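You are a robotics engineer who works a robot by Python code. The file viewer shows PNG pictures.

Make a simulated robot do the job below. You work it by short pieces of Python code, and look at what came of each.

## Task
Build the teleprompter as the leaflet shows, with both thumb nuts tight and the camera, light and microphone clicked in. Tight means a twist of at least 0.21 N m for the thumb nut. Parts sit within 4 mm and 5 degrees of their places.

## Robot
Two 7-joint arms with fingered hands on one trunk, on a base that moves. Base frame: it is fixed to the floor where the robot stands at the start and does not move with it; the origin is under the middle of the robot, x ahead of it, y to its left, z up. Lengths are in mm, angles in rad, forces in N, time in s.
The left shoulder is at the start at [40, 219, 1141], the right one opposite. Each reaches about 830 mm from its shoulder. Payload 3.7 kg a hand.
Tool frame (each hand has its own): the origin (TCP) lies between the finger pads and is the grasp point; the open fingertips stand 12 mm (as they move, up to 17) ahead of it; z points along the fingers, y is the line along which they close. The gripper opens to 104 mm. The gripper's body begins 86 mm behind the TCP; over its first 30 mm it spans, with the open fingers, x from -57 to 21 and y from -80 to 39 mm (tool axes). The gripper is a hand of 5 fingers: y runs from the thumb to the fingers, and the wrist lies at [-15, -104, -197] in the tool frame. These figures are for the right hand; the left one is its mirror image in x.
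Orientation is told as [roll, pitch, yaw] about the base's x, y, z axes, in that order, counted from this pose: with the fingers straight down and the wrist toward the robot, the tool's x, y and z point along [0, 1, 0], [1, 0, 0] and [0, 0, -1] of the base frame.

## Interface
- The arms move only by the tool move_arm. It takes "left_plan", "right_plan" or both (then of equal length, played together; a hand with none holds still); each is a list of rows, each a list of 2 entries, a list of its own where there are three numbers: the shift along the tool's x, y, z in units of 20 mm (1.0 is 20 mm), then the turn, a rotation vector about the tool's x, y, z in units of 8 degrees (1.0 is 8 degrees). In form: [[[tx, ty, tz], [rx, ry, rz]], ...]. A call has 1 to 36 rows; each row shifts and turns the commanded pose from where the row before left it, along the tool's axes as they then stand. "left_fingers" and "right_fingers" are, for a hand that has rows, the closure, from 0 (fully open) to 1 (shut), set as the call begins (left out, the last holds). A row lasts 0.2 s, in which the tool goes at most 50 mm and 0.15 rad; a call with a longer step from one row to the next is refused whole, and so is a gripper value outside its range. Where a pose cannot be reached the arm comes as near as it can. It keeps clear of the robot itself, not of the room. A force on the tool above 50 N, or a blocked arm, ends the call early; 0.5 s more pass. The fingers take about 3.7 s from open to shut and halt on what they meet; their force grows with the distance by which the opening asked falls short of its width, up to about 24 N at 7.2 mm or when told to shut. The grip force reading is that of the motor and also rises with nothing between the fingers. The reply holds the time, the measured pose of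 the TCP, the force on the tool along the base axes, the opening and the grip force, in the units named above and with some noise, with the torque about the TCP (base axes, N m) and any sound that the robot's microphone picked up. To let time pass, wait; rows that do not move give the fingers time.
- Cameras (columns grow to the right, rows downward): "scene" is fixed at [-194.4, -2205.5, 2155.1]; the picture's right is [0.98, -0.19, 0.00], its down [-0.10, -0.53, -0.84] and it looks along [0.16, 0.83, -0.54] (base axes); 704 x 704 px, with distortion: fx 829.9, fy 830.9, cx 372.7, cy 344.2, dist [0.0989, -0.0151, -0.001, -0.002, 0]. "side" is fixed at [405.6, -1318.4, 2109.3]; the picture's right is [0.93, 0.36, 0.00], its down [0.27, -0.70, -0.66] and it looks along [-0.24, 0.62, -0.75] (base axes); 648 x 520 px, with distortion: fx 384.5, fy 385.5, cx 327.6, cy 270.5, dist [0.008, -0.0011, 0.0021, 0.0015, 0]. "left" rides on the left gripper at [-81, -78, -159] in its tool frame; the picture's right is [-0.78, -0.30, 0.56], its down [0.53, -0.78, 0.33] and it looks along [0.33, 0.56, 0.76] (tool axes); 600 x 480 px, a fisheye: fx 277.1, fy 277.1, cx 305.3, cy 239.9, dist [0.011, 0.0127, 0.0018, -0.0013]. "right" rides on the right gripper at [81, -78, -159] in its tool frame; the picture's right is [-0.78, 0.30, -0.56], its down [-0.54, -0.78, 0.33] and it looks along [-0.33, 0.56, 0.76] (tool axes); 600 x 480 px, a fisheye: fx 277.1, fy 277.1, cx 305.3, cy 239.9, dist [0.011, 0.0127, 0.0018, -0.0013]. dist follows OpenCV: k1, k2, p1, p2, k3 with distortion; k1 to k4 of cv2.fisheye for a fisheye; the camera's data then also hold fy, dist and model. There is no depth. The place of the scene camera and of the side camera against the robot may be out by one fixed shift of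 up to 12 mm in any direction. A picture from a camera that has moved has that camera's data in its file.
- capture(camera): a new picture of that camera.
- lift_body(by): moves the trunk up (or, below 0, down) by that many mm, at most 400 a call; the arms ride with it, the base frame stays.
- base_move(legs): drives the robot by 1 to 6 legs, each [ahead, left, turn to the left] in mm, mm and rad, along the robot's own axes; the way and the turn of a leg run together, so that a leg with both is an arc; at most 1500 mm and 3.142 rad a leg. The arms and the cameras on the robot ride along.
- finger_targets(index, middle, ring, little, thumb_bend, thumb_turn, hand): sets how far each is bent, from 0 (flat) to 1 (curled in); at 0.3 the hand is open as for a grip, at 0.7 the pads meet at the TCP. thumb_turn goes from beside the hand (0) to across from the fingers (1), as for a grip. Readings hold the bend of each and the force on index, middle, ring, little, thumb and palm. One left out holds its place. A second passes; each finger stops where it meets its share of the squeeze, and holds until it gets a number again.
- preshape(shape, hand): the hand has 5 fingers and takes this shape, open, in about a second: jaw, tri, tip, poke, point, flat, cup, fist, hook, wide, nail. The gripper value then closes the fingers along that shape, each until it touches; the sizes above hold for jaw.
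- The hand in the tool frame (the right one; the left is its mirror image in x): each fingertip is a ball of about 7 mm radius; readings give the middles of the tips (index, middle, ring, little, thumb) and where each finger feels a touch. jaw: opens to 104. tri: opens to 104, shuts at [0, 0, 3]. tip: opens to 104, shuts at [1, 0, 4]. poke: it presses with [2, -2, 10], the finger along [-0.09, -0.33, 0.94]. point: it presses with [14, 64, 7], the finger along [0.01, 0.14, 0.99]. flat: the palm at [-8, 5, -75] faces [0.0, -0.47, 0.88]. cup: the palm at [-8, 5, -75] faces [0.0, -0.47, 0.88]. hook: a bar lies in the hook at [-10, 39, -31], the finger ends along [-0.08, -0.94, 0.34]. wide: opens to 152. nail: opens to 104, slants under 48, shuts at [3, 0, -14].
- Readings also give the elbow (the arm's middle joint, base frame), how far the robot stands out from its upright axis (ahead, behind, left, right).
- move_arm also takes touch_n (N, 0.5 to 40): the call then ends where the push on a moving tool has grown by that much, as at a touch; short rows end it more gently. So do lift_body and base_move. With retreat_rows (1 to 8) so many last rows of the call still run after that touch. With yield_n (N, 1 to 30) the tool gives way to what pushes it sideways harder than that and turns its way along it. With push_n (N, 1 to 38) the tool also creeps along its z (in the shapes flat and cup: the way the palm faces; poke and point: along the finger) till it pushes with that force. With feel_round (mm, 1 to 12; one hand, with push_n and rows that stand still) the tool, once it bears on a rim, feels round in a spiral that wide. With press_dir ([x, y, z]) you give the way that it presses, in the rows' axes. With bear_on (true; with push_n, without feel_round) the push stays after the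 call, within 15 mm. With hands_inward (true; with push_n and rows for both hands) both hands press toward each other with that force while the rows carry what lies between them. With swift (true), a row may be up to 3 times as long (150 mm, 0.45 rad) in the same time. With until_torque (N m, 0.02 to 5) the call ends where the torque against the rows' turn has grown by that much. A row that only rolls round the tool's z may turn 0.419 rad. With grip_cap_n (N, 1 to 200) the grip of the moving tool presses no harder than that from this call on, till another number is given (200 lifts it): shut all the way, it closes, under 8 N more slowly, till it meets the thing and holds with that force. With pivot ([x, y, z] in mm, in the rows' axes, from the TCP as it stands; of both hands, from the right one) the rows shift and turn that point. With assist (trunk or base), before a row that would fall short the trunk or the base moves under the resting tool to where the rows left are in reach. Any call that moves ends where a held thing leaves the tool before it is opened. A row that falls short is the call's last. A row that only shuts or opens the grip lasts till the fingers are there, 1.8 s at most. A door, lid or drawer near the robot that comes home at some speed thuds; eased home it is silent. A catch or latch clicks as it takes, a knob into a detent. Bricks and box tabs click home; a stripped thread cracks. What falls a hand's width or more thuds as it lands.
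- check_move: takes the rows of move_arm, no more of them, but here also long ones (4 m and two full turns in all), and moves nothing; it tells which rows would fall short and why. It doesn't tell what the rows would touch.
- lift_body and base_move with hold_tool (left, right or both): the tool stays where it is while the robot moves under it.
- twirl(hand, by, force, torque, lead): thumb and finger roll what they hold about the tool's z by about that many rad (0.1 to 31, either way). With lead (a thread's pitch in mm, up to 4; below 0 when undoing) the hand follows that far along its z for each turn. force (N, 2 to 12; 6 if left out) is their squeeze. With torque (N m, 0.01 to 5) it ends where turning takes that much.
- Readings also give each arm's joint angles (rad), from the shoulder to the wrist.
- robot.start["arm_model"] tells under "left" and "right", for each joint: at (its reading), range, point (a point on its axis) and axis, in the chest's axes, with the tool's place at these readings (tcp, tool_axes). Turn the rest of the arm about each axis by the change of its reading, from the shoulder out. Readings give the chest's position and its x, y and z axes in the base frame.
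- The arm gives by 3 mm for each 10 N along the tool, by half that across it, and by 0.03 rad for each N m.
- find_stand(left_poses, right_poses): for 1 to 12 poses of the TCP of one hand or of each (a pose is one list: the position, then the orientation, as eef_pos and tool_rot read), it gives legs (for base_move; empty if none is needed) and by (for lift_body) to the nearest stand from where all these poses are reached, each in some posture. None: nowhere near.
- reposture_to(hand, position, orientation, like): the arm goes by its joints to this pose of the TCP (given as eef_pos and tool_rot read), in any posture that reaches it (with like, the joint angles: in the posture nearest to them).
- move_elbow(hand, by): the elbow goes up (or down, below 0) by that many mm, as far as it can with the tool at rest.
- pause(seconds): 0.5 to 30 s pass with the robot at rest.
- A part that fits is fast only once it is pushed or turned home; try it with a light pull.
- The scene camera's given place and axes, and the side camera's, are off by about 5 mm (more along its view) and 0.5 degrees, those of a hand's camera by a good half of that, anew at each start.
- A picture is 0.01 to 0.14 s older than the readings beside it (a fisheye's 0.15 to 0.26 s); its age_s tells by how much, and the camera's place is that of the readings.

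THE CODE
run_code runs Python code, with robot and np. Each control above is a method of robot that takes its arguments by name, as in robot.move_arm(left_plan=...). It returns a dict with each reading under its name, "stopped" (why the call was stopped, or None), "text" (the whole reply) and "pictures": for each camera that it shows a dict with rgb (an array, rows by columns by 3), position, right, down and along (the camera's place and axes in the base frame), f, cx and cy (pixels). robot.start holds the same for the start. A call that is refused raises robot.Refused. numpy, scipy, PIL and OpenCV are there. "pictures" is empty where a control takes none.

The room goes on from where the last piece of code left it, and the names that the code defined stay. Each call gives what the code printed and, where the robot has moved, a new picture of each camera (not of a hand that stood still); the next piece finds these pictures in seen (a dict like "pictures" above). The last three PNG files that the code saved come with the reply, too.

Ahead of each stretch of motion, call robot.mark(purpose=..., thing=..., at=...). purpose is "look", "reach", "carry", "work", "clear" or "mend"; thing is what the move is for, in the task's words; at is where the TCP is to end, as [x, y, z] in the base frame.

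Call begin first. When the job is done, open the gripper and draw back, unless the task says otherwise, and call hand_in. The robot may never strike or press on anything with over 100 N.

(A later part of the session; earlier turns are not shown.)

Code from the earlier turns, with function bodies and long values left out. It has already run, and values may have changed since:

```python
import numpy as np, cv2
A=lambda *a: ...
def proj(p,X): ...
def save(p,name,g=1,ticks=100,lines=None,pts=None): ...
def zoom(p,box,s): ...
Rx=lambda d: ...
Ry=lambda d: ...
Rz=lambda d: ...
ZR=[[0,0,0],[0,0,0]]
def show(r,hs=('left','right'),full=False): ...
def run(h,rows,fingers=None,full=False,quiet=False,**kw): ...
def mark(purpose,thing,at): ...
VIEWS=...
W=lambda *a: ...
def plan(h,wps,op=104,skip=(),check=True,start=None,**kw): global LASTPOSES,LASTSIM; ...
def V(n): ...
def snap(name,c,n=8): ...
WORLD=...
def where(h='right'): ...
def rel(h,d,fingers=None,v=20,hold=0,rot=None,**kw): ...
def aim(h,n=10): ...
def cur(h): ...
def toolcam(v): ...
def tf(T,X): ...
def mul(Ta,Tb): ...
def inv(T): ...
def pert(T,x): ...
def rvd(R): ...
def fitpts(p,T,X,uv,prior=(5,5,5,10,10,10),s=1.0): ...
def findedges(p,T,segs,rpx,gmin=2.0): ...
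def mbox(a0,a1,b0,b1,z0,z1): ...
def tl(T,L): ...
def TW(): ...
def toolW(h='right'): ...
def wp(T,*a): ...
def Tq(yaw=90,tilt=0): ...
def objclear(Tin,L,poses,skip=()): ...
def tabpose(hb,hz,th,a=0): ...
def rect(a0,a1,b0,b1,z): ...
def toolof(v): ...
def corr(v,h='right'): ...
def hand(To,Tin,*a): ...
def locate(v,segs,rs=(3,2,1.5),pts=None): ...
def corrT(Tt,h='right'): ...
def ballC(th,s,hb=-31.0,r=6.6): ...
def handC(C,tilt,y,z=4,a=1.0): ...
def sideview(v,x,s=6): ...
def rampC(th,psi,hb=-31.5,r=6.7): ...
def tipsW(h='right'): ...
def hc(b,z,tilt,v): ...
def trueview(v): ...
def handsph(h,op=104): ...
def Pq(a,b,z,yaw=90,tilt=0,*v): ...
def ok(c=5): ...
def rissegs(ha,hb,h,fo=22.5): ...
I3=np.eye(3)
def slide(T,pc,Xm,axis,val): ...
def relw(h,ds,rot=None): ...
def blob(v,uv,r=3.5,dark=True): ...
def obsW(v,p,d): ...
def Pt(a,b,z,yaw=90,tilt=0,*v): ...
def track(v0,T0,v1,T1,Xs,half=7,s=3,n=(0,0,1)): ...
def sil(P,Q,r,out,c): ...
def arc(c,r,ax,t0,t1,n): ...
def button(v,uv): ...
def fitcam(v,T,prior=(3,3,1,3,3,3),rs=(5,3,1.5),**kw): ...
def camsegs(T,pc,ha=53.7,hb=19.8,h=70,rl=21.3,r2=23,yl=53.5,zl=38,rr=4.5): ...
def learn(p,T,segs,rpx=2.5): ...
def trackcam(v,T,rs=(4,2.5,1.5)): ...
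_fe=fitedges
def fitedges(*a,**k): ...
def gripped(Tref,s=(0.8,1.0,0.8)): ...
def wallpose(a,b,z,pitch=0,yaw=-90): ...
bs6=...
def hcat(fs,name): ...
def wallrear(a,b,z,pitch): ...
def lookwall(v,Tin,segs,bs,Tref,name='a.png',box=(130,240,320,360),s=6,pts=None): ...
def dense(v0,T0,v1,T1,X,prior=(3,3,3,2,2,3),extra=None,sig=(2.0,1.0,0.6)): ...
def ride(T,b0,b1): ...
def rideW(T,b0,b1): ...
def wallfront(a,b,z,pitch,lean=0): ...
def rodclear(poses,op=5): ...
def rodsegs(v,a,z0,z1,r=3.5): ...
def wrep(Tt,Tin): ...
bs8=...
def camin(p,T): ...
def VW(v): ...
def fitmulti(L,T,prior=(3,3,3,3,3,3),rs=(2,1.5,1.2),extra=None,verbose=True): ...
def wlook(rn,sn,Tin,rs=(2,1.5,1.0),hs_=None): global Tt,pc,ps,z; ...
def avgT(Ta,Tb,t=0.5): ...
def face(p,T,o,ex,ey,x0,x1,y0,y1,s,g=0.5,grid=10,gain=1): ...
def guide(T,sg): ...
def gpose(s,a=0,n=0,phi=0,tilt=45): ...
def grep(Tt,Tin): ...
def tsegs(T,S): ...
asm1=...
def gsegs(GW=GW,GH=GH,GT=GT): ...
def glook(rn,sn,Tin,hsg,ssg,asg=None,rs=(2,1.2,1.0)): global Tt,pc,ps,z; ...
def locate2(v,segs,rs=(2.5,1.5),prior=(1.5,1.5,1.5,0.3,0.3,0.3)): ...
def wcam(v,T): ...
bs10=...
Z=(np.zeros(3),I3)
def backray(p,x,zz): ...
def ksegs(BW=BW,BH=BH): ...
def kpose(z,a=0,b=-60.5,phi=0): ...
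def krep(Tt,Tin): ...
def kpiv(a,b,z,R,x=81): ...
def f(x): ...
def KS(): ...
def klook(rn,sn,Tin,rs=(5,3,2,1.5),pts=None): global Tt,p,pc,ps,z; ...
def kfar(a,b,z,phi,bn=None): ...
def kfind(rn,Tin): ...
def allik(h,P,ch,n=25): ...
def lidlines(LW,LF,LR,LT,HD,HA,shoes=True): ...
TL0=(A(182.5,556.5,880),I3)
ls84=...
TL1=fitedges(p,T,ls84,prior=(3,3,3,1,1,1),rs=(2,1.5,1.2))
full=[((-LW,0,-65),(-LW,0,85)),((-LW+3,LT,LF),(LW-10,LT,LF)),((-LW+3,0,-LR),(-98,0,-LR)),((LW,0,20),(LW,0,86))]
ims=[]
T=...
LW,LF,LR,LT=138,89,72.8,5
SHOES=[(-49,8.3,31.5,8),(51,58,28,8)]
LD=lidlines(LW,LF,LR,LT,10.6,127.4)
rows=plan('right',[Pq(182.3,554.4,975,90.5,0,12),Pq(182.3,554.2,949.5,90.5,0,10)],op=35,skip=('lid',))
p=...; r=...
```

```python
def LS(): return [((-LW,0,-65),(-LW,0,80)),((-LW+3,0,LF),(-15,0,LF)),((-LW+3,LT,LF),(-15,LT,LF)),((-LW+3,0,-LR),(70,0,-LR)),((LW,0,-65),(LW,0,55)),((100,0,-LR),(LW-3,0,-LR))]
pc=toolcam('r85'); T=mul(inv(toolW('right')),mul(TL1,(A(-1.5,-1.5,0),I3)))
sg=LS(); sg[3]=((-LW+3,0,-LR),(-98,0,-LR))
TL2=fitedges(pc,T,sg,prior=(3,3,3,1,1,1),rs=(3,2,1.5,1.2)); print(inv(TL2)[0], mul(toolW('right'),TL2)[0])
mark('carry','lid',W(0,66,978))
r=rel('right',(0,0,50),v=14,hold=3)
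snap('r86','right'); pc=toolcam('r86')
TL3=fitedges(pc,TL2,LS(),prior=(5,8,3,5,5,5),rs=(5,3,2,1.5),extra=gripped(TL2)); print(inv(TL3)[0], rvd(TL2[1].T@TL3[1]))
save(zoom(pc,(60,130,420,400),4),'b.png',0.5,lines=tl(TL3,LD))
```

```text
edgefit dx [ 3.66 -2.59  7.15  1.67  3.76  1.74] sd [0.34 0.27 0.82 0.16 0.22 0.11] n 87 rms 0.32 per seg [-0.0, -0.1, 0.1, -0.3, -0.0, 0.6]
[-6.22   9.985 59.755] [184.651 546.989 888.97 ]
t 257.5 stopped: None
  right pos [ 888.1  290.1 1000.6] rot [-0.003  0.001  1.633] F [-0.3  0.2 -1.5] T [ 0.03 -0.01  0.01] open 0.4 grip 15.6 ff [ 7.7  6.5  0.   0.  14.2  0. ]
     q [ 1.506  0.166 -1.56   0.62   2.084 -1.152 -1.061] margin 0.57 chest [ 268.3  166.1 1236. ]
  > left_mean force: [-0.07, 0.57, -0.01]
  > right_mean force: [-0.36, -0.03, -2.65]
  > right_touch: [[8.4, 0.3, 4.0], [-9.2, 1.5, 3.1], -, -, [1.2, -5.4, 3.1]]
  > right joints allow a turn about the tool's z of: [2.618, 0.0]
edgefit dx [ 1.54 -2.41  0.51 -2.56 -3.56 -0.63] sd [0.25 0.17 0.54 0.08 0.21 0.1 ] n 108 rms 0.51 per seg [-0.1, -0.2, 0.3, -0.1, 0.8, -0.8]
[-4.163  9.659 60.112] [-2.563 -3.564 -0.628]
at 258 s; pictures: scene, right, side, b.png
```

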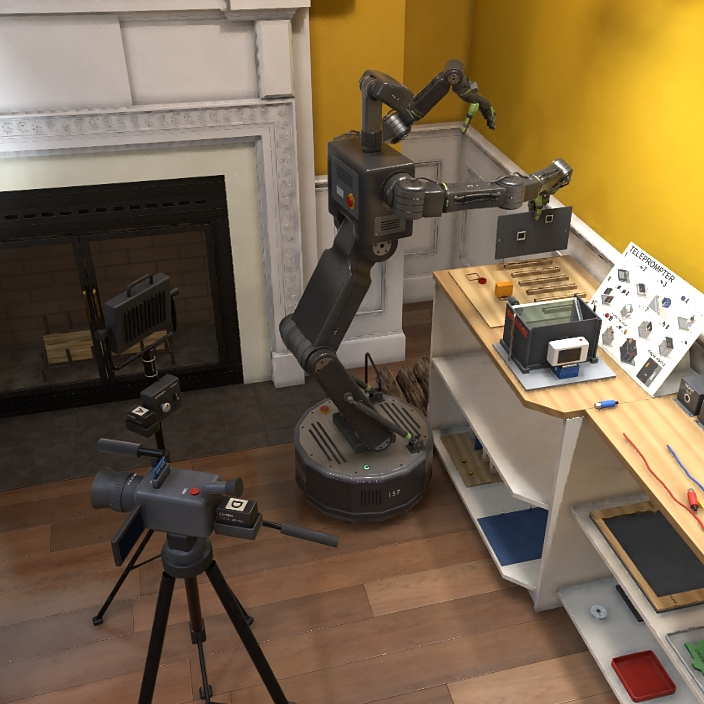

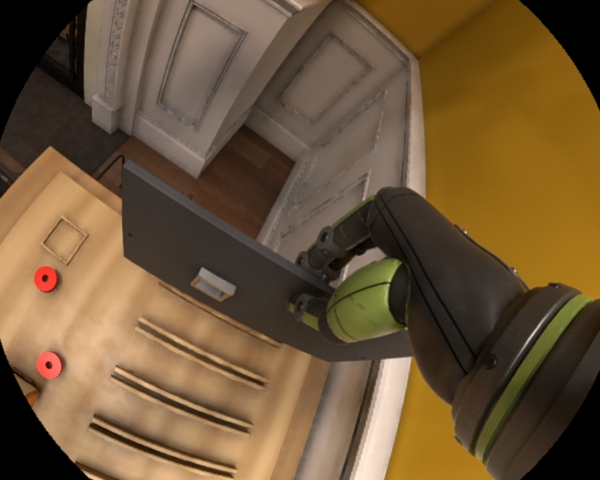

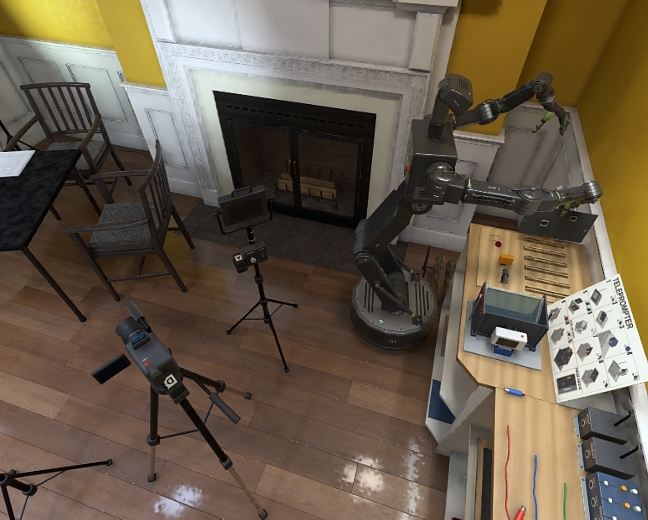

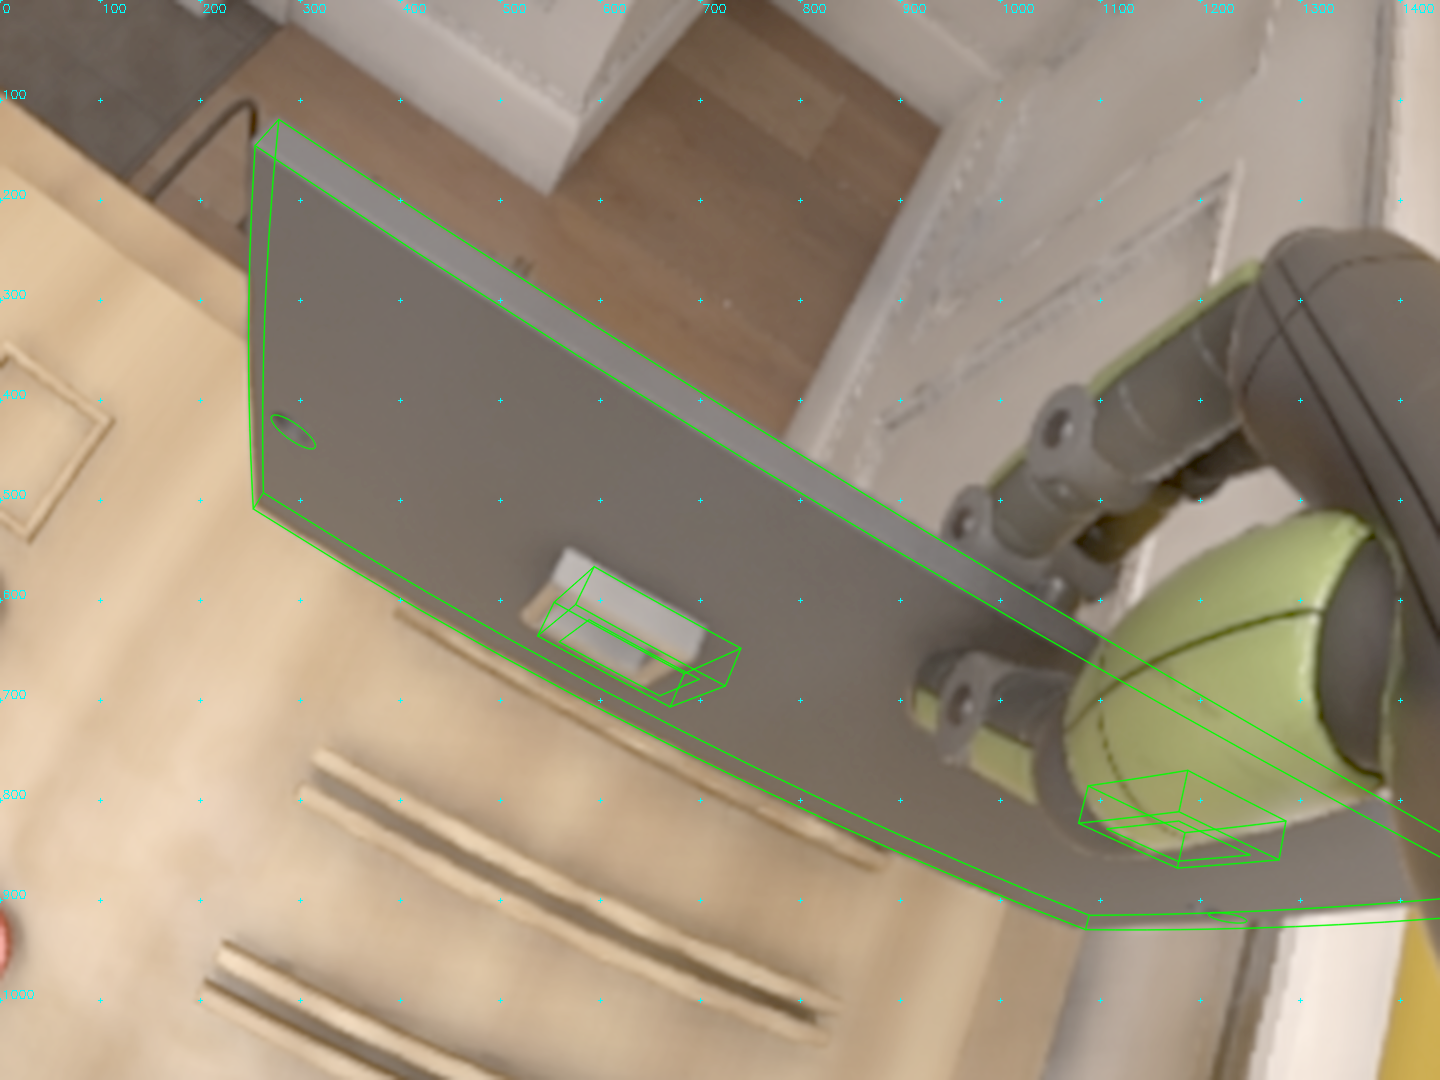

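```python
import re,glob
src=''.join(open(f).read() for f in sorted(glob.glob('lib*.py')))
for n in ['findedges','fitedges','fitmulti','toolcam','snap','V','VW','camin','wcam','locate2','rodsegs','run','go','ok','proj','fitpts','pert']:
    for m in re.finditer(r'^def %s\(.*?(?=^\S)'%n,src+'\nX',re.S|re.M): print(m.group(0))
print(bs8,bs6,bs10,asm1)
```

```text
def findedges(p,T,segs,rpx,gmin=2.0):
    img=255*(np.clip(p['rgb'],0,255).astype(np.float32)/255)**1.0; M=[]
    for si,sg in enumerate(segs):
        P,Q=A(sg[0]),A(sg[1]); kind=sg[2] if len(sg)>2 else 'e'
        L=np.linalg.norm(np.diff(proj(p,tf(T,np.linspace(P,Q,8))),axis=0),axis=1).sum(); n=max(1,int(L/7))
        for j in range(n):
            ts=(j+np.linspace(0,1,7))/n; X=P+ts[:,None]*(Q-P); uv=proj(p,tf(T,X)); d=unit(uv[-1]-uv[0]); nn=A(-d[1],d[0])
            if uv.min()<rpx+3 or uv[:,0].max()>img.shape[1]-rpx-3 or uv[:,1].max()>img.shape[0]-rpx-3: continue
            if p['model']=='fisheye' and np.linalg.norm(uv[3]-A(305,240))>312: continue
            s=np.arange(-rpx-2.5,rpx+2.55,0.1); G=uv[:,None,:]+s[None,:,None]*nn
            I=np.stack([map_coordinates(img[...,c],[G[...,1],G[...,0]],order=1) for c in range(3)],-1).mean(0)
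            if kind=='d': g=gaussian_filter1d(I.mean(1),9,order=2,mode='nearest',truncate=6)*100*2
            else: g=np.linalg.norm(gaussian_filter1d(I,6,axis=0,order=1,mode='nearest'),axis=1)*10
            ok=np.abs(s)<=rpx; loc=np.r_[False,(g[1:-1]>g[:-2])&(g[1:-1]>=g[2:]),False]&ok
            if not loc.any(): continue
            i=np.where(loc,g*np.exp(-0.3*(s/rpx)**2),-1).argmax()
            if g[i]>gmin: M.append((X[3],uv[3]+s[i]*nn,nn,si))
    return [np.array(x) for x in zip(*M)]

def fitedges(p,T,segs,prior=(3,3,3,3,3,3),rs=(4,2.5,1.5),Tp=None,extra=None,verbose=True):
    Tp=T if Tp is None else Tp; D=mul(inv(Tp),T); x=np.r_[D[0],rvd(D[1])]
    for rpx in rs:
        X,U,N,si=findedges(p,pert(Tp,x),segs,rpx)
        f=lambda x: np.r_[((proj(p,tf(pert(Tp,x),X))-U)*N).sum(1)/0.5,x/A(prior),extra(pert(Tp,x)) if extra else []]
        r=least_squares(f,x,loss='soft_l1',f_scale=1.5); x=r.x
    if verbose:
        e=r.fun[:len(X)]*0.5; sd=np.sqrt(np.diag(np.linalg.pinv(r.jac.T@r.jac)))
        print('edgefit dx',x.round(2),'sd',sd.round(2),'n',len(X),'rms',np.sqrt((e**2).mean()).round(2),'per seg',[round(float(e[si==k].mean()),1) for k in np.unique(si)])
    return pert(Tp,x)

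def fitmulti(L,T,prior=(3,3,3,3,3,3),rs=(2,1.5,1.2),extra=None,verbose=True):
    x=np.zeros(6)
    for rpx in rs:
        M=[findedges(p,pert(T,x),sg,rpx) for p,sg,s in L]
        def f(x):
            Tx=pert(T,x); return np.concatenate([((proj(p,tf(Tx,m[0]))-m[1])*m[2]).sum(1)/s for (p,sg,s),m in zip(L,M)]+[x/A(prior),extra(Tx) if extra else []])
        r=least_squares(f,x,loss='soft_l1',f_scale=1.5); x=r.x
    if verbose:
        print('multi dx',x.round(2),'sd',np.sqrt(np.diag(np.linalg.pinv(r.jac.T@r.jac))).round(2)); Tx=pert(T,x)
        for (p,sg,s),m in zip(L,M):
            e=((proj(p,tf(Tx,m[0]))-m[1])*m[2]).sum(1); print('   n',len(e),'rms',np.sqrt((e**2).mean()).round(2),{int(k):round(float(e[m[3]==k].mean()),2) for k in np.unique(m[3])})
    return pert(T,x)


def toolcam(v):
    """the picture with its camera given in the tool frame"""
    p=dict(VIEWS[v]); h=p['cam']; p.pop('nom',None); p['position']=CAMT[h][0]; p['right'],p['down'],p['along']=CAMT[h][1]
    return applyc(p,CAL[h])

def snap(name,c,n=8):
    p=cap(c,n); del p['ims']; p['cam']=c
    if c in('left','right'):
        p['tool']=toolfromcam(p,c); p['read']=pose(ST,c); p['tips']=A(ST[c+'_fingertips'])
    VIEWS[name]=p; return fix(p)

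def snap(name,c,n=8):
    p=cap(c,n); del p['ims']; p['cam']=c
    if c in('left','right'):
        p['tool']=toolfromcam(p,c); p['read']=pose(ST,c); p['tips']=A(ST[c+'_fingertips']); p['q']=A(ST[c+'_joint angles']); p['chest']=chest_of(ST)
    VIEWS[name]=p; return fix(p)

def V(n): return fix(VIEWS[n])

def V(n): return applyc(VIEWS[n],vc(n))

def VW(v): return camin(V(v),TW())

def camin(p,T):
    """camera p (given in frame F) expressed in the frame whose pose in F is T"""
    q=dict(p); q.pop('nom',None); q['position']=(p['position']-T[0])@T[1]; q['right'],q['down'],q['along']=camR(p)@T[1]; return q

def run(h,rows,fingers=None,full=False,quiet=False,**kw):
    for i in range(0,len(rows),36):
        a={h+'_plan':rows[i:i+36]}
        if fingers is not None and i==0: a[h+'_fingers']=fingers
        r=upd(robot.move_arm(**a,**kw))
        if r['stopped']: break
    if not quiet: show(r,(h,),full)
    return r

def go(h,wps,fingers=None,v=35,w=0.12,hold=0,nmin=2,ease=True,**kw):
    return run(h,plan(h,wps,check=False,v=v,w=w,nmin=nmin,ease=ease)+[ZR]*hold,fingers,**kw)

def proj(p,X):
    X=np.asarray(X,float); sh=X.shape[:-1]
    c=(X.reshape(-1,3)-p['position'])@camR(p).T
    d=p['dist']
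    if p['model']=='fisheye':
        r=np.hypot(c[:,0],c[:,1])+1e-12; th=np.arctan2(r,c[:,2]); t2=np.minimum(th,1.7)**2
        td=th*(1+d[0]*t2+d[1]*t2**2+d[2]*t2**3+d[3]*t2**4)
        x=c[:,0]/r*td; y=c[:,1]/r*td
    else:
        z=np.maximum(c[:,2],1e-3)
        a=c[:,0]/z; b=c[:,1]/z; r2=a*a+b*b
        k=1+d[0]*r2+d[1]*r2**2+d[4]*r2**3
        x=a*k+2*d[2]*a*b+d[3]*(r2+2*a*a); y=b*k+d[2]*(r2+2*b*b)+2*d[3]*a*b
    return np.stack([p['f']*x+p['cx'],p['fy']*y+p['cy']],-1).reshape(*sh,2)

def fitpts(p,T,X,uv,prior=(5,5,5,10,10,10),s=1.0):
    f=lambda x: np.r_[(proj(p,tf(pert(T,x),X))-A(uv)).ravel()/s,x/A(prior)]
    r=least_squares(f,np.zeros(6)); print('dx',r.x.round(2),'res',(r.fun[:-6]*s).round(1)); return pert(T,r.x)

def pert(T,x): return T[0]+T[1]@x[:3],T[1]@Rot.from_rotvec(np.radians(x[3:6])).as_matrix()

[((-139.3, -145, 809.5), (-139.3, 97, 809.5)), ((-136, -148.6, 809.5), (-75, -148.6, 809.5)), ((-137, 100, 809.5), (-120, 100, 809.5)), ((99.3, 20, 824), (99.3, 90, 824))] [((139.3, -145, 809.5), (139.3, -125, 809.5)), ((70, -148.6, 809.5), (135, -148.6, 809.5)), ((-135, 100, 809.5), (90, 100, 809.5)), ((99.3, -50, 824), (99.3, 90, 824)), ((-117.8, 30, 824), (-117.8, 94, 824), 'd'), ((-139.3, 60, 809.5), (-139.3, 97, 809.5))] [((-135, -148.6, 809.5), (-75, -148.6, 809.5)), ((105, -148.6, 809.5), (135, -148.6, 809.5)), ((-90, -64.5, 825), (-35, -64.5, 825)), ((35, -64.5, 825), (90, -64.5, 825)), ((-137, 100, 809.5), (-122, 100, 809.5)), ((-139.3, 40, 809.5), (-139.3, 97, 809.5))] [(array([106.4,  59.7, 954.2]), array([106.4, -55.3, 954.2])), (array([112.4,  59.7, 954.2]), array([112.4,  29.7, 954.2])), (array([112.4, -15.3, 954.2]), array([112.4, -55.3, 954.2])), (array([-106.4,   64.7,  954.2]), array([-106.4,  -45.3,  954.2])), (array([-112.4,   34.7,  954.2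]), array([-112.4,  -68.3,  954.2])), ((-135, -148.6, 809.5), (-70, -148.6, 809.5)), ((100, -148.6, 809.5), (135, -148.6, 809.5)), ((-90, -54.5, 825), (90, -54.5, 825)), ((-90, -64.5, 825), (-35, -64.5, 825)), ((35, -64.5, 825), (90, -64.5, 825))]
at 258 s; pictures: none, as the robot has not moved
```

```python
import matplotlib
```

```text
Traceback (most recent call last):
  File "code158", line 1, in <module>
    import matplotlib
ModuleNotFoundError: No module named 'matplotlib'
at 258 s; pictures: none, as the robot has not moved
```

```python
from scipy.ndimage import gaussian_filter1d, map_coordinates
def lin(x):
    x=np.clip(x,0,255)/255.; return np.where(x<0.04045,x/12.92,((x+0.055)/1.055)**2.4)
def esf(p,T,P,Q,R=5):
    X=np.linspace(A(P),A(Q),400); uv=proj(p,tf(T,X)); 
    from scipy.spatial import cKDTree
    yy,xx=np.mgrid[0:p['rgb'].shape[0],0:p['rgb'].shape[1]]; G=np.stack([xx.ravel(),yy.ravel()],1).astype(float)
    d,i=cKDTree(uv).query(G,distance_upper_bound=R+1); m=(d<R+1)&(i>0)&(i<399); i=i[m]; t=uv[i+1]-uv[i-1]; t/=np.linalg.norm(t,axis=1)[:,None]; s=((G[m]-uv[i])*np.stack([-t[:,1],t[:,0]],1)).sum(1)
    I=p['rgb'].reshape(-1,3)[m].astype(float)[:,1]; b=np.arange(-R,R+0.01,0.5)
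    return b,A([I[np.abs(s-x)<0.25].mean() for x in b])
for sg in [((-LW,0,-65),(-LW,0,40)),((-LW+3,0,-LR),(-98,0,-LR)),((LW,0,-65),(LW,0,-25))]:
    b,I=esf(pc,TL3,*sg); print(I.round(0)); print('   d srgb',np.diff(I).round(1)); print('   d lin',(np.diff(lin(I))*300).round(1))
```

```text
[151. 136. 152. 135. 153. 133. 156. 133. 154. 122. 116.  74.  61.  49.  48.  49.  50.  50.  51.  50.  51.]
   d srgb [-14.9  16.  -18.   18.8 -20.4  22.6 -22.7  21.6 -32.6  -5.8 -41.9 -12.8 -12.6  -1.    1.4   1.1  -0.3   0.9  -0.9   0.6]
   d lin [-19.   20.4 -22.7  23.9 -25.8  28.8 -28.9  27.4 -39.3  -5.8 -31.8  -6.5  -5.   -0.3   0.5   0.4  -0.1   0.3  -0.3   0.2]
[ 53.  53.  53.  53.  52.  51.  51.  57.  71.  94. 117. 130. 136. 136. 135. 135. 137. 137. 139. 140. 140.]
   d srgb [ 0.3 -0.   0.  -0.8 -1.2 -0.2  5.4 14.3 23.  23.2 12.5  6.2  0.1 -0.6 -0.3  1.8  0.3  1.6  0.9 -0. ]
   d lin [ 0.1 -0.   0.  -0.3 -0.4 -0.1  2.1  6.7 14.6 20.  13.   7.1  0.1 -0.7 -0.3  2.1  0.4  1.9  1.1 -0. ]
code159:10: RuntimeWarning: Mean of empty slice.
  return b,A([I[np.abs(s-x)<0.25].mean() for x in b])
numpy/_core/_methods.py:144: RuntimeWarning: invalid value encountered in scalar divide
  ret = ret.dtype.type(ret / rcount)
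[ 54.  nan  54.  nan  54.  nan  60.  nan  83.  nan 107.  nan 110.  nan 108.  nan 108.  nan 108.  nan 108.]
   d srgb [nan nan nan nan nan nan nan nan nan nan nan nan nan nan nan nan nan nan nan nan]
   d lin [nan nan nan nan nan nan nan nan nan nan nan nan nan nan nan nan nan nan nan nan]
at 258 s; pictures: none, as the robot has not moved
```

```python
from scipy.optimize import least_squares
# dims: LW, LF, LR, LT, shoe x, z, w, h
def lseg(d,key,t0=0,t1=1):
    LW,LF,LR,LT,sx,sz,sw,sh=d; w=sw/2
    S={'n0':((-LW,0,-LR),(-LW,0,LF)),'n1':((-LW,LT,-LR),(-LW,LT,LF)),'f0':((LW,0,-LR),(LW,0,LF)),'f1':((LW,LT,-LR),(LW,LT,LF)),
       't0':((-LW,0,LF),(LW,0,LF)),'t1':((-LW,LT,LF),(LW,LT,LF)),'r0':((-LW,0,-LR),(LW,0,-LR)),'r1':((-LW,LT,-LR),(LW,LT,-LR)),
       'st':((sx-w,0,sz+w),(sx+w,0,sz+w)),'sb':((sx-w,-sh,sz-w),(sx+w,-sh,sz-w)),'sl':((sx-w,-sh,sz-w),(sx-w,-sh,sz+w)),'sr':((sx+w,-sh,sz-w),(sx+w,-sh,sz+w)),
       'sul':((sx-w,0,sz+w),(sx-w,-sh,sz+w)),'sur':((sx+w,0,sz+w),(sx+w,-sh,sz+w))}[key]
    P,Q=A(S[0]),A(S[1]); return (P+t0*(Q-P),P+t1*(Q-P))
BV={'r86':(toolcam('r86'),TL3,[('n0',.03,.95),('t0',.02,.45),('t1',.02,.42),('r0',.02,.17),('r0',.85,.98),('f0',.03,.8),('st',.1,.9),('sb',.1,.9),('sul',.1,.9),('sur',.1,.9)]),
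    'r85':(VW('r85'),mul(TL1,(A(-1.5,-1.5,0),I3)),[('n0',.03,.85),('t0',.02,.45),('t1',.02,.42),('r0',.02,.15),('r0',.88,.98),('f0',.03,.8),('st',.1,.9),('sb',.1,.9),('sul',.1,.9),('sur',.1,.9)]),
    'r84':(VW('r84'),TL1,[('n0',.03,.9),('t0',.02,.45),('t1',.25,.55),('r0',.02,.15),('f0',.7,.97),('t1',.93,.98),('st',.1,.9),('sb',.1,.9),('sul',.1,.9),('sur',.1,.9)]),
    'r66':(VW('r66'),mul(TLvr66,(A(0,0,2.5),I3)),[('n0',.03,.97),('t1',.02,.98),('r0',.02,.15),('f0',.55,.97),('st',.1,.9),('sb',.1,.9),('sl',.1,.9),('sr',.1,.9)]),
    'r60':(VW('r60'),mul(TLvr60,(A(0,0,1.5),I3)),[('n1',.03,.97),('t1',.02,.98),('r0',.02,.15),('r0',.88,.98),('f0',.03,.97),('sb',.1,.9),('sr',.1,.9)]),
    'r83':(VW('r83'),TL1,[('n0',.03,.97),('t1',.02,.6),('r0',.02,.15),('st',.1,.9),('sb',.1,.9),('sr',.1,.9)]),
    'r82':(VW('r82'),(TL1[0]+A(0,2,0),TL1[1]),[('n0',.03,.97),('t1',.02,.6),('r0',.02,.15),('st',.1,.9),('sb',.1,.9),('sr',.1,.9)])}
d0=A(138,89,72.8,5,-50.5,9,31.5,8); dsig=A(1.5,2,0.01,0.3,3,3,2,1)
names=list(BV); x=np.zeros(8+6*len(names))
for rpx in (5,3,2,1.5):
    d=d0+x[:8]; M=[]
    for i,v in enumerate(names):
        p,T,ks=BV[v]; sg=[lseg(d,*k) for k in ks]; X,U,N,si=findedges(p,pert(T,x[8+6*i:14+6*i]),sg,rpx)
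        t=A([np.linalg.norm(X[j]-sg[s][0])/np.linalg.norm(sg[s][1]-sg[s][0]) for j,s in enumerate(si)]); M.append((t,U,N,si))
    def res(x,i):
        d=d0+x[:8]; p,T,ks=BV[names[i]]; sg=A([lseg(d,*k) for k in ks]); t,U,N,si=M[i]; X=sg[si,0]+t[:,None]*(sg[si,1]-sg[si,0])
        return ((proj(p,tf(pert(T,x[8+6*i:14+6*i]),X))-U)*N).sum(1)
    def f(x):
        Ts=[pert(BV[v][1],x[8+6*i:14+6*i]) for i,v in enumerate(names)]; c=np.mean([T[0] for T in Ts[1:]],0)
        pr=[np.r_[(T[0]-c)/2.0,rvd(T[1])/A(1,0.3,0.8)] for T in Ts[1:]]
        return np.concatenate([res(x,i)/0.4 for i in range(len(names))]+pr+[x[:8]/dsig,x[8:14]/10,[(tf(inv(Ts[0]),(0,-2,3))[1]-2.5)/0.7]])
    rr=least_squares(f,x,loss='soft_l1',f_scale=1.5); x=rr.x
print((d0+x[:8]).round(2),np.sqrt(np.diag(np.linalg.pinv(rr.jac.T@rr.jac)))[:8].round(2))
for i,v in enumerate(names):
    T=pert(BV[v][1],x[8+6*i:14+6*i]); e=res(x,i); si=M[i][3]; print(v,T[0].round(1),rvd(T[1]).round(2),'rms',np.sqrt((e**2).mean()).round(2),{BV[v][2][k][0]:round(float(e[si==k].mean()),1) for k in np.unique(si)})
T=pert(TL3,x[8:14]); print(inv(T)[0],rvd(T[1]@Ry(180)))
dl=d0+x[:8]; SHOES[0]=tuple(dl[4:8]); LD=lidlines(*dl[:4],10.6,127.4)
save(zoom(pc,(60,130,420,400),4),'b.png',0.7,lines=tl(T,LD))
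```

```text
[137.98  87.81  72.8    5.79 -50.45   7.52  30.78   7.82] [0.77 1.02 0.01 0.06 0.4  0.68 0.29 0.16]
r86 [-0.6 -7.1 67.2] [  1.62 179.15   1.96] rms 0.18 {'n0': 0.1, 't0': -0.0, 't1': 0.0, 'r0': -0.1, 'f0': 0.0, 'st': -0.1, 'sb': -0.0, 'sul': -0.1, 'sur': 0.3}
r85 [180.4 552.  882.3] [ 2.56 -0.08  0.18] rms 0.12 {'n0': 0.0, 't0': 0.0, 't1': -0.0, 'r0': -0.1, 'f0': 0.0, 'st': -0.0, 'sb': -0.1, 'sul': -0.2, 'sur': 0.3}
r84 [182.  551.5 880.7] [ 0.12 -0.04  0.25] rms 0.12 {'n0': -0.0, 't0': -0.0, 't1': -0.2, 'r0': -0.0, 'f0': 0.0, 'st': -0.0, 'sb': -0.0, 'sul': -0.2, 'sur': 0.2}
r66 [182.  555.9 880.8] [ 1.17 -0.5   0.45] rms 0.43 {'n0': -0.0, 't1': 0.0, 'r0': 0.1, 'f0': -0.1, 'st': -0.9, 'sb': 1.2, 'sl': 0.1, 'sr': 0.2}
r60 [178.9 556.9 883.2] [-0.09  0.09  0.46] rms 0.11 {'n1': -0.0, 't1': 0.0, 'r0': -0.0, 'f0': 0.0, 'sb': -0.0, 'sr': 0.0}
r83 [181.2 553.5 882.5] [-0.01 -0.34 -0.15] rms 0.16 {'n0': 0.0, 't1': -0.0, 'r0': -0.0, 'st': 0.1, 'sb': 0.1, 'sr': -0.3}
r82 [181.5 554.  881.4] [ 0.05 -0.27 -0.13] rms 0.1 {'n0': -0.0, 't1': 0.0, 'r0': -0.0, 'st': -0.1, 'sb': 0.1, 'sr': 0.1}
[ 0.525  5.592 67.32 ] [ 1.251 -0.83  -1.035]
at 258 s; pictures: b.png
```

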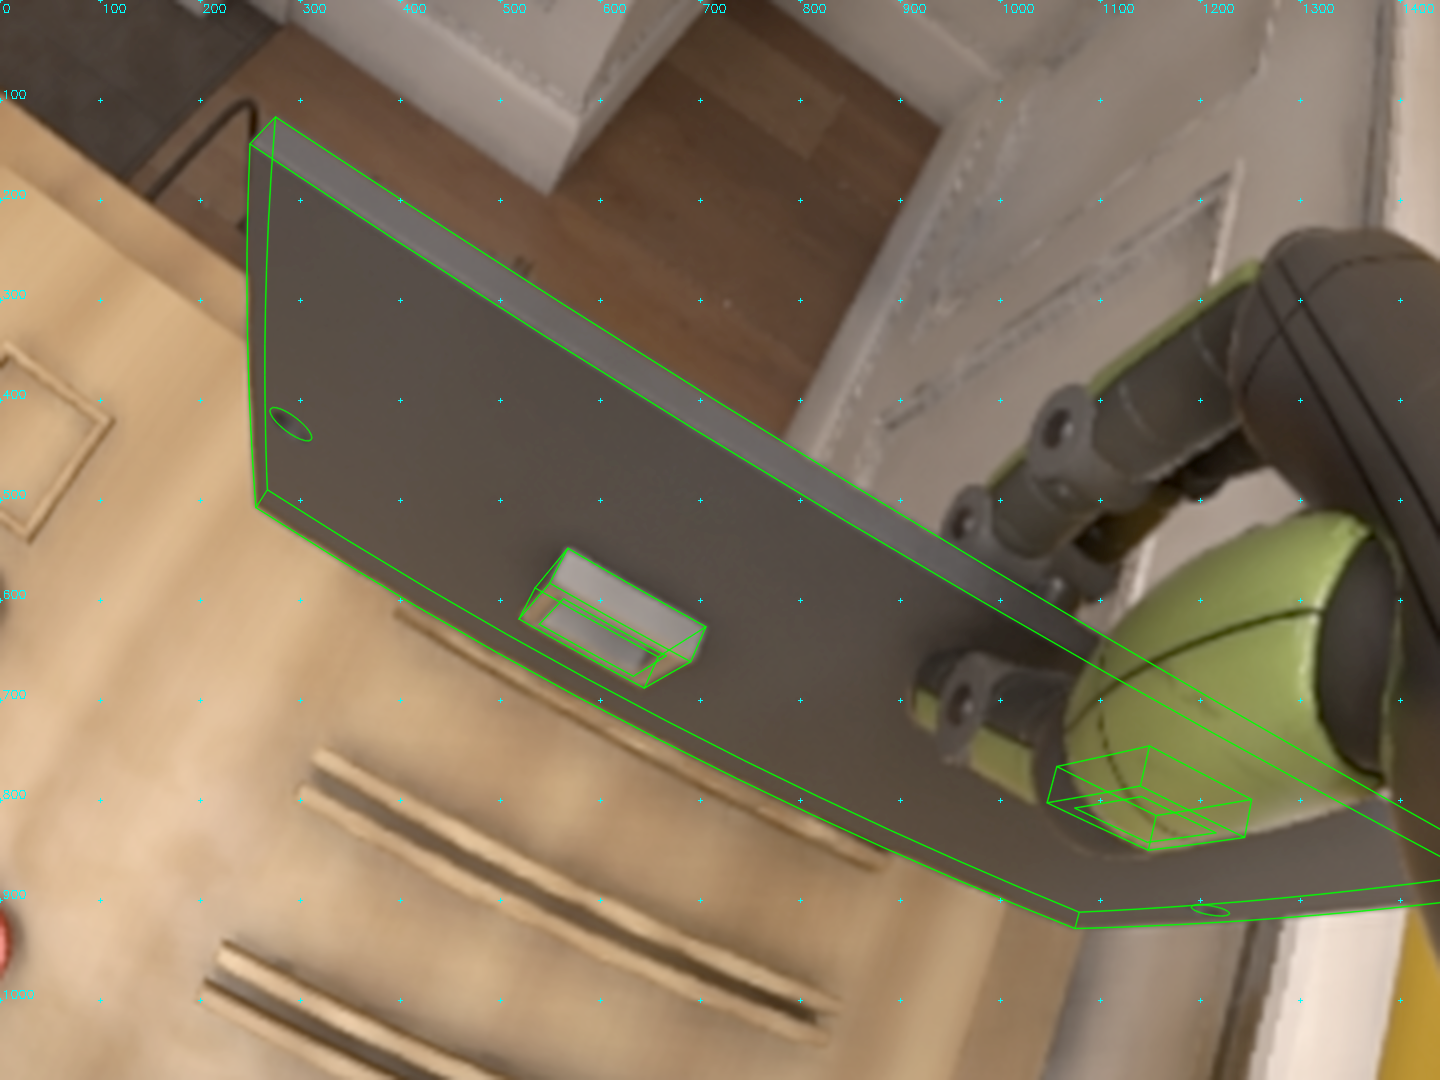

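```python
TL4=pert(TL3,x[8:14]); LW,LF,LR,LT=dl[:4]
TLV={v:pert(BV[v][1],x[8+6*i:14+6*i]) for i,v in enumerate(names)}
ims=[face(BV[v][0],TLV[v],(0,0,0),(1,0,0),(0,0,1),-142,-116,-13,13,16,g=0.9,grid=5,gain=2.6 if v!='r66' else 1.8) for v in names]
ims.append(face(BV['r60'][0],TLV['r60'],(0,0,0),(1,0,0),(0,0,1),116,142,-13,13,16,g=0.9,grid=5,gain=2.2))
save(np.vstack([np.hstack(ims[:4]),np.hstack(ims[4:])]),'a.png',ticks=0)
ims=[face(BV[v][0],TLV[v],(0,-7.8,0),(1,0,0),(0,0,1),x0-22,x0+22,z0-22,z0+22,12,g=0.8,grid=5,gain=1.2) for v in ('r66','r60') for x0,z0 in((-50,8),(50,58))]
save(np.vstack([np.hstack(ims[:2]),np.hstack(ims[2:])]),'b.png',ticks=0)
p=wcam('r79',VIEWS['r79']['true'])
ims=[face(p,Z,(0,0,972.7),(1,0,0),(0,1,0),-140,-115,-12,12,20,g=0.9,grid=5),face(p,Z,(0,0,0),(1,0,0),(0,0,1),-140,-115,952,976,20,g=0.9,grid=5)]
save(np.hstack(ims),'c.png',ticks=0)
```

```text
at 258 s; pictures: a.png, b.png, c.png
```

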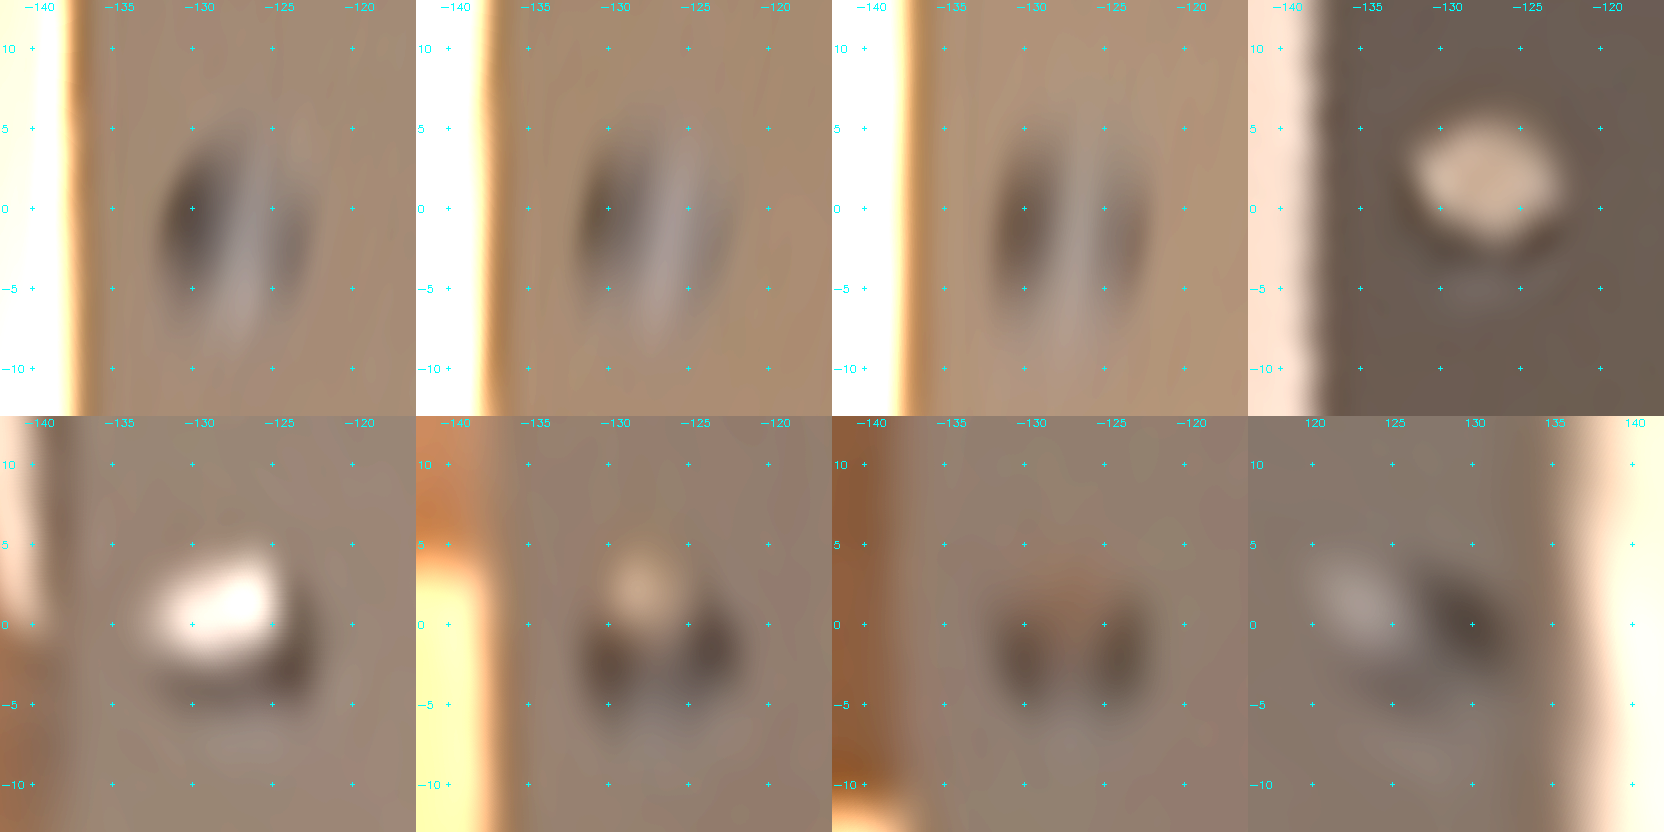

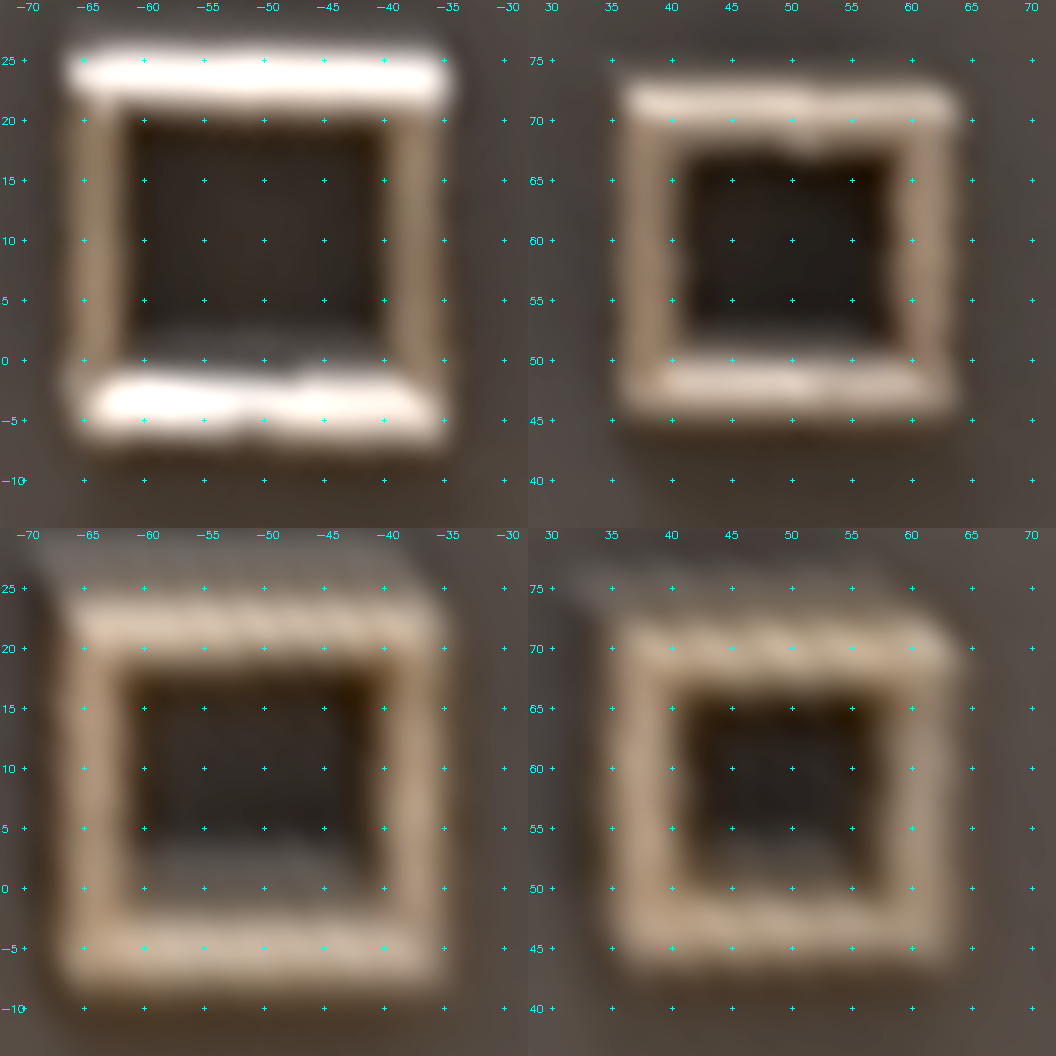

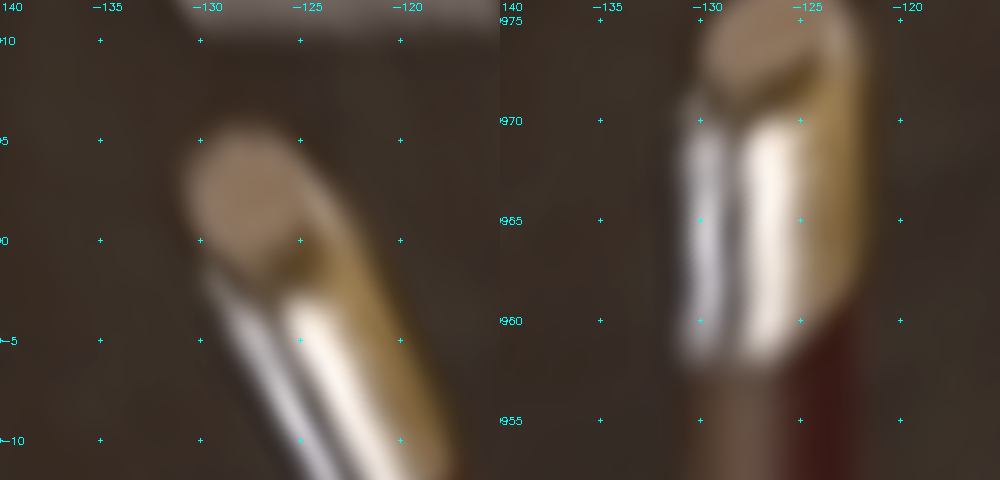

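```python
SHOES=[(-50.5,8.3,31,7.8),(49.5,58,27.5,7.8)]
LD=lidlines(LW,LF,LR,LT,10,127.3)
HOLES=A([(-127.3,LT,-0.7),(127.3,LT,-0.7)])
def droop(Tin,deg):
    piv=(A(0,-2,3.5),I3); return mul(mul(mul(piv,(np.zeros(3),Rx(-deg))),inv(piv)),Tin)
print(tf(mul((A(0,0,0),Tq(90,70)),droop(TL4,20)),[(0,0,-LR)]).round(1))
for wps in ([Pq(150,490,1050,90,12,30),Pq(0,215,1085,90,65,30)],[Pq(150,490,1050,90,12,30),Pq(0,215,1085,90,65,30),Pq(0,50,1085,90,65,30),Pq(0,66,980,90,78,30)]):
    rows=plan('right',wps,op=5,w=0.09,skip=('lid',)); objclear(TL4,LD,LASTPOSES,skip=('lid',)); objclear(droop(TL4,25),LD,LASTPOSES,skip=('lid',))
```

```text
[[   1.6 -112.8  -81.9]]
right rows 16 clear (132.1, 'wall', 60, 0) ikerr 0.0 margin 0.18 q [ 1.95  0.81 -1.97  1.88  1.6  -1.83 -0.39]
check: every row is in reach
object clear {}
object clear {'wallN': (39.5, 15)}
right rows 25 clear (7.1, 'gl', 12, 24) ikerr 0.0 margin 0.15 q [ 1.62  1.09 -2.01  1.85  1.09 -1.79 -0.56]
check: every row is in reach
object clear {'wallF': (-2.1, 24), 'rod1': (2.1, 24), 'rod2': (-1.2, 24), 'wallN': (1.8, 24), 'back': (7.8, 24), 'cam': (37.4, 24), 'gl': (33.3, 24)}
object clear {'wallF': (-5.1, 21), 'wallN': (-1.9, 24), 'gl': (31.3, 24), 'rod1': (-3.2, 22), 'rod2': (1.9, 22), 'back': (4.9, 24), 'lens': (-2.6, 24), 'cam': (29.0, 24)}
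at 258 s; pictures: scene, side
```

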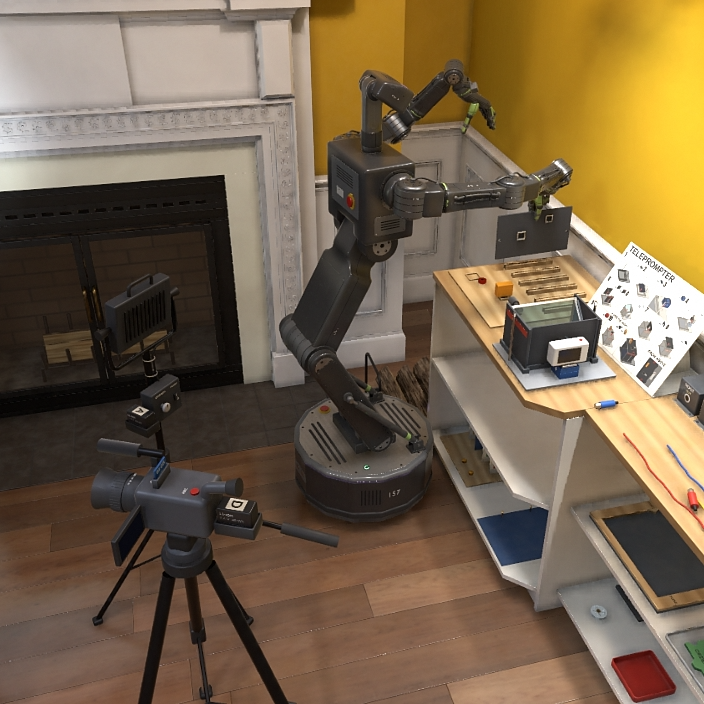

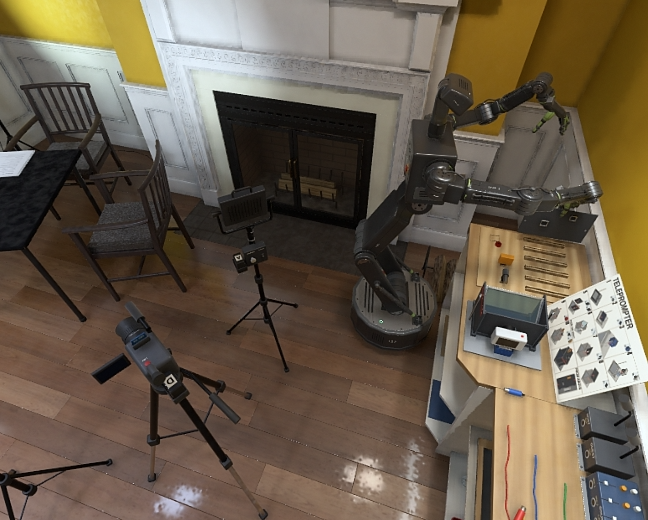

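```python
del WORLD['lid']
rows=plan('right',[Pq(150,490,1045,90,12,25),Pq(70,340,1070,90,45,25)],op=5,w=0.08)
r=run('right',rows+[ZR,ZR],None)
print(r['right_fingertips'])
snap('r87','right'); pc=toolcam('r87')
LK=[('n0',.03,.95),('t0',.02,.45),('t1',.02,.42),('r0',.02,.17),('r0',.85,.98),('f0',.03,.8),('st',.1,.9),('sb',.1,.9),('sul',.1,.9),('sur',.1,.9)]
def LS(K=None): return [lseg(dl,*k) for k in (K or LK)]
def lfind(pc,Tin,drs=np.arange(-2,30,2),tws=(-3,0,3),K=None):
    best=None; piv=(A(0,-2,3.5),I3); sg=LS(K)
    for d in drs:
        for tw in tws:
            T=mul(mul(mul(piv,(np.zeros(3),Rz(tw)@Rx(-d))),inv(piv)),Tin)
            try:
                T=_fe(pc,T,sg,prior=(5,8,3,4,4,4),rs=(4,2,1.5),extra=gripped(TL4,(1.2,0.8,2)),verbose=False); X,U,N,si=findedges(pc,T,sg,1.0); sc=(np.abs(((proj(pc,tf(T,X))-U)*N).sum(1))<0.35).sum()
            except Exception as e: continue
            if best is None or sc>best[0]: best=(sc,T)
    print('score',best[0],'vs first',rvd(best[1][1]@TL4[1].T).round(1),'pinch in lid',tf(inv(best[1]),(0,-2,3.5)).round(1)); return best[1]
TL5=lfind(pc,TL4)
save(zoom(pc,(60,100,440,400),3.5),'b.png',0.6,lines=tl(TL5,LD))
```

```text
right rows 13 clear (131.8, 'wall', 60, 0) ikerr 0.0 margin 0.34 q [ 1.77  0.58 -1.72  1.49  1.67 -1.67 -0.49]
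check: every row is in reach
t 261.4 stopped: None
  right pos [ 789.2   69.  1068. ] rot [-0.004  0.782  1.634] F [-0.2  0.3 -3.2] T [ 0.07  0.01 -0.02] open 0.0 grip 15.6 ff [ 9.2  7.2  0.1  0.  14.7  0. ]
     q [ 1.906  0.567 -1.922  1.504  1.794 -1.545 -0.51 ] margin 0.46 chest [ 267.2  166.5 1234.9]
  > left_mean force: [-0.04, -0.01, 0.1]
  > right_mean force: [0.11, -0.03, -2.76]
  > right_touch: [[8.5, 0.7, 4.4], [-8.8, 1.0, 4.3], -, -, [-0.1, -5.7, 1.4]]
  > right joints allow a turn about the tool's z of: [2.793, -1.222]
[[7.5, 6.2, 4.4], [-8.5, 5.9, 3.4], [-25.0, -4.7, -65.9], [-37.5, -5.7, -70.8], [1.2, -10.8, 3.0]]
score 44 vs first [-15.3  -7.2   2.8] pinch in lid [-0.3  0.3 71.4]
at 261 s; pictures: scene, right, side, b.png
```

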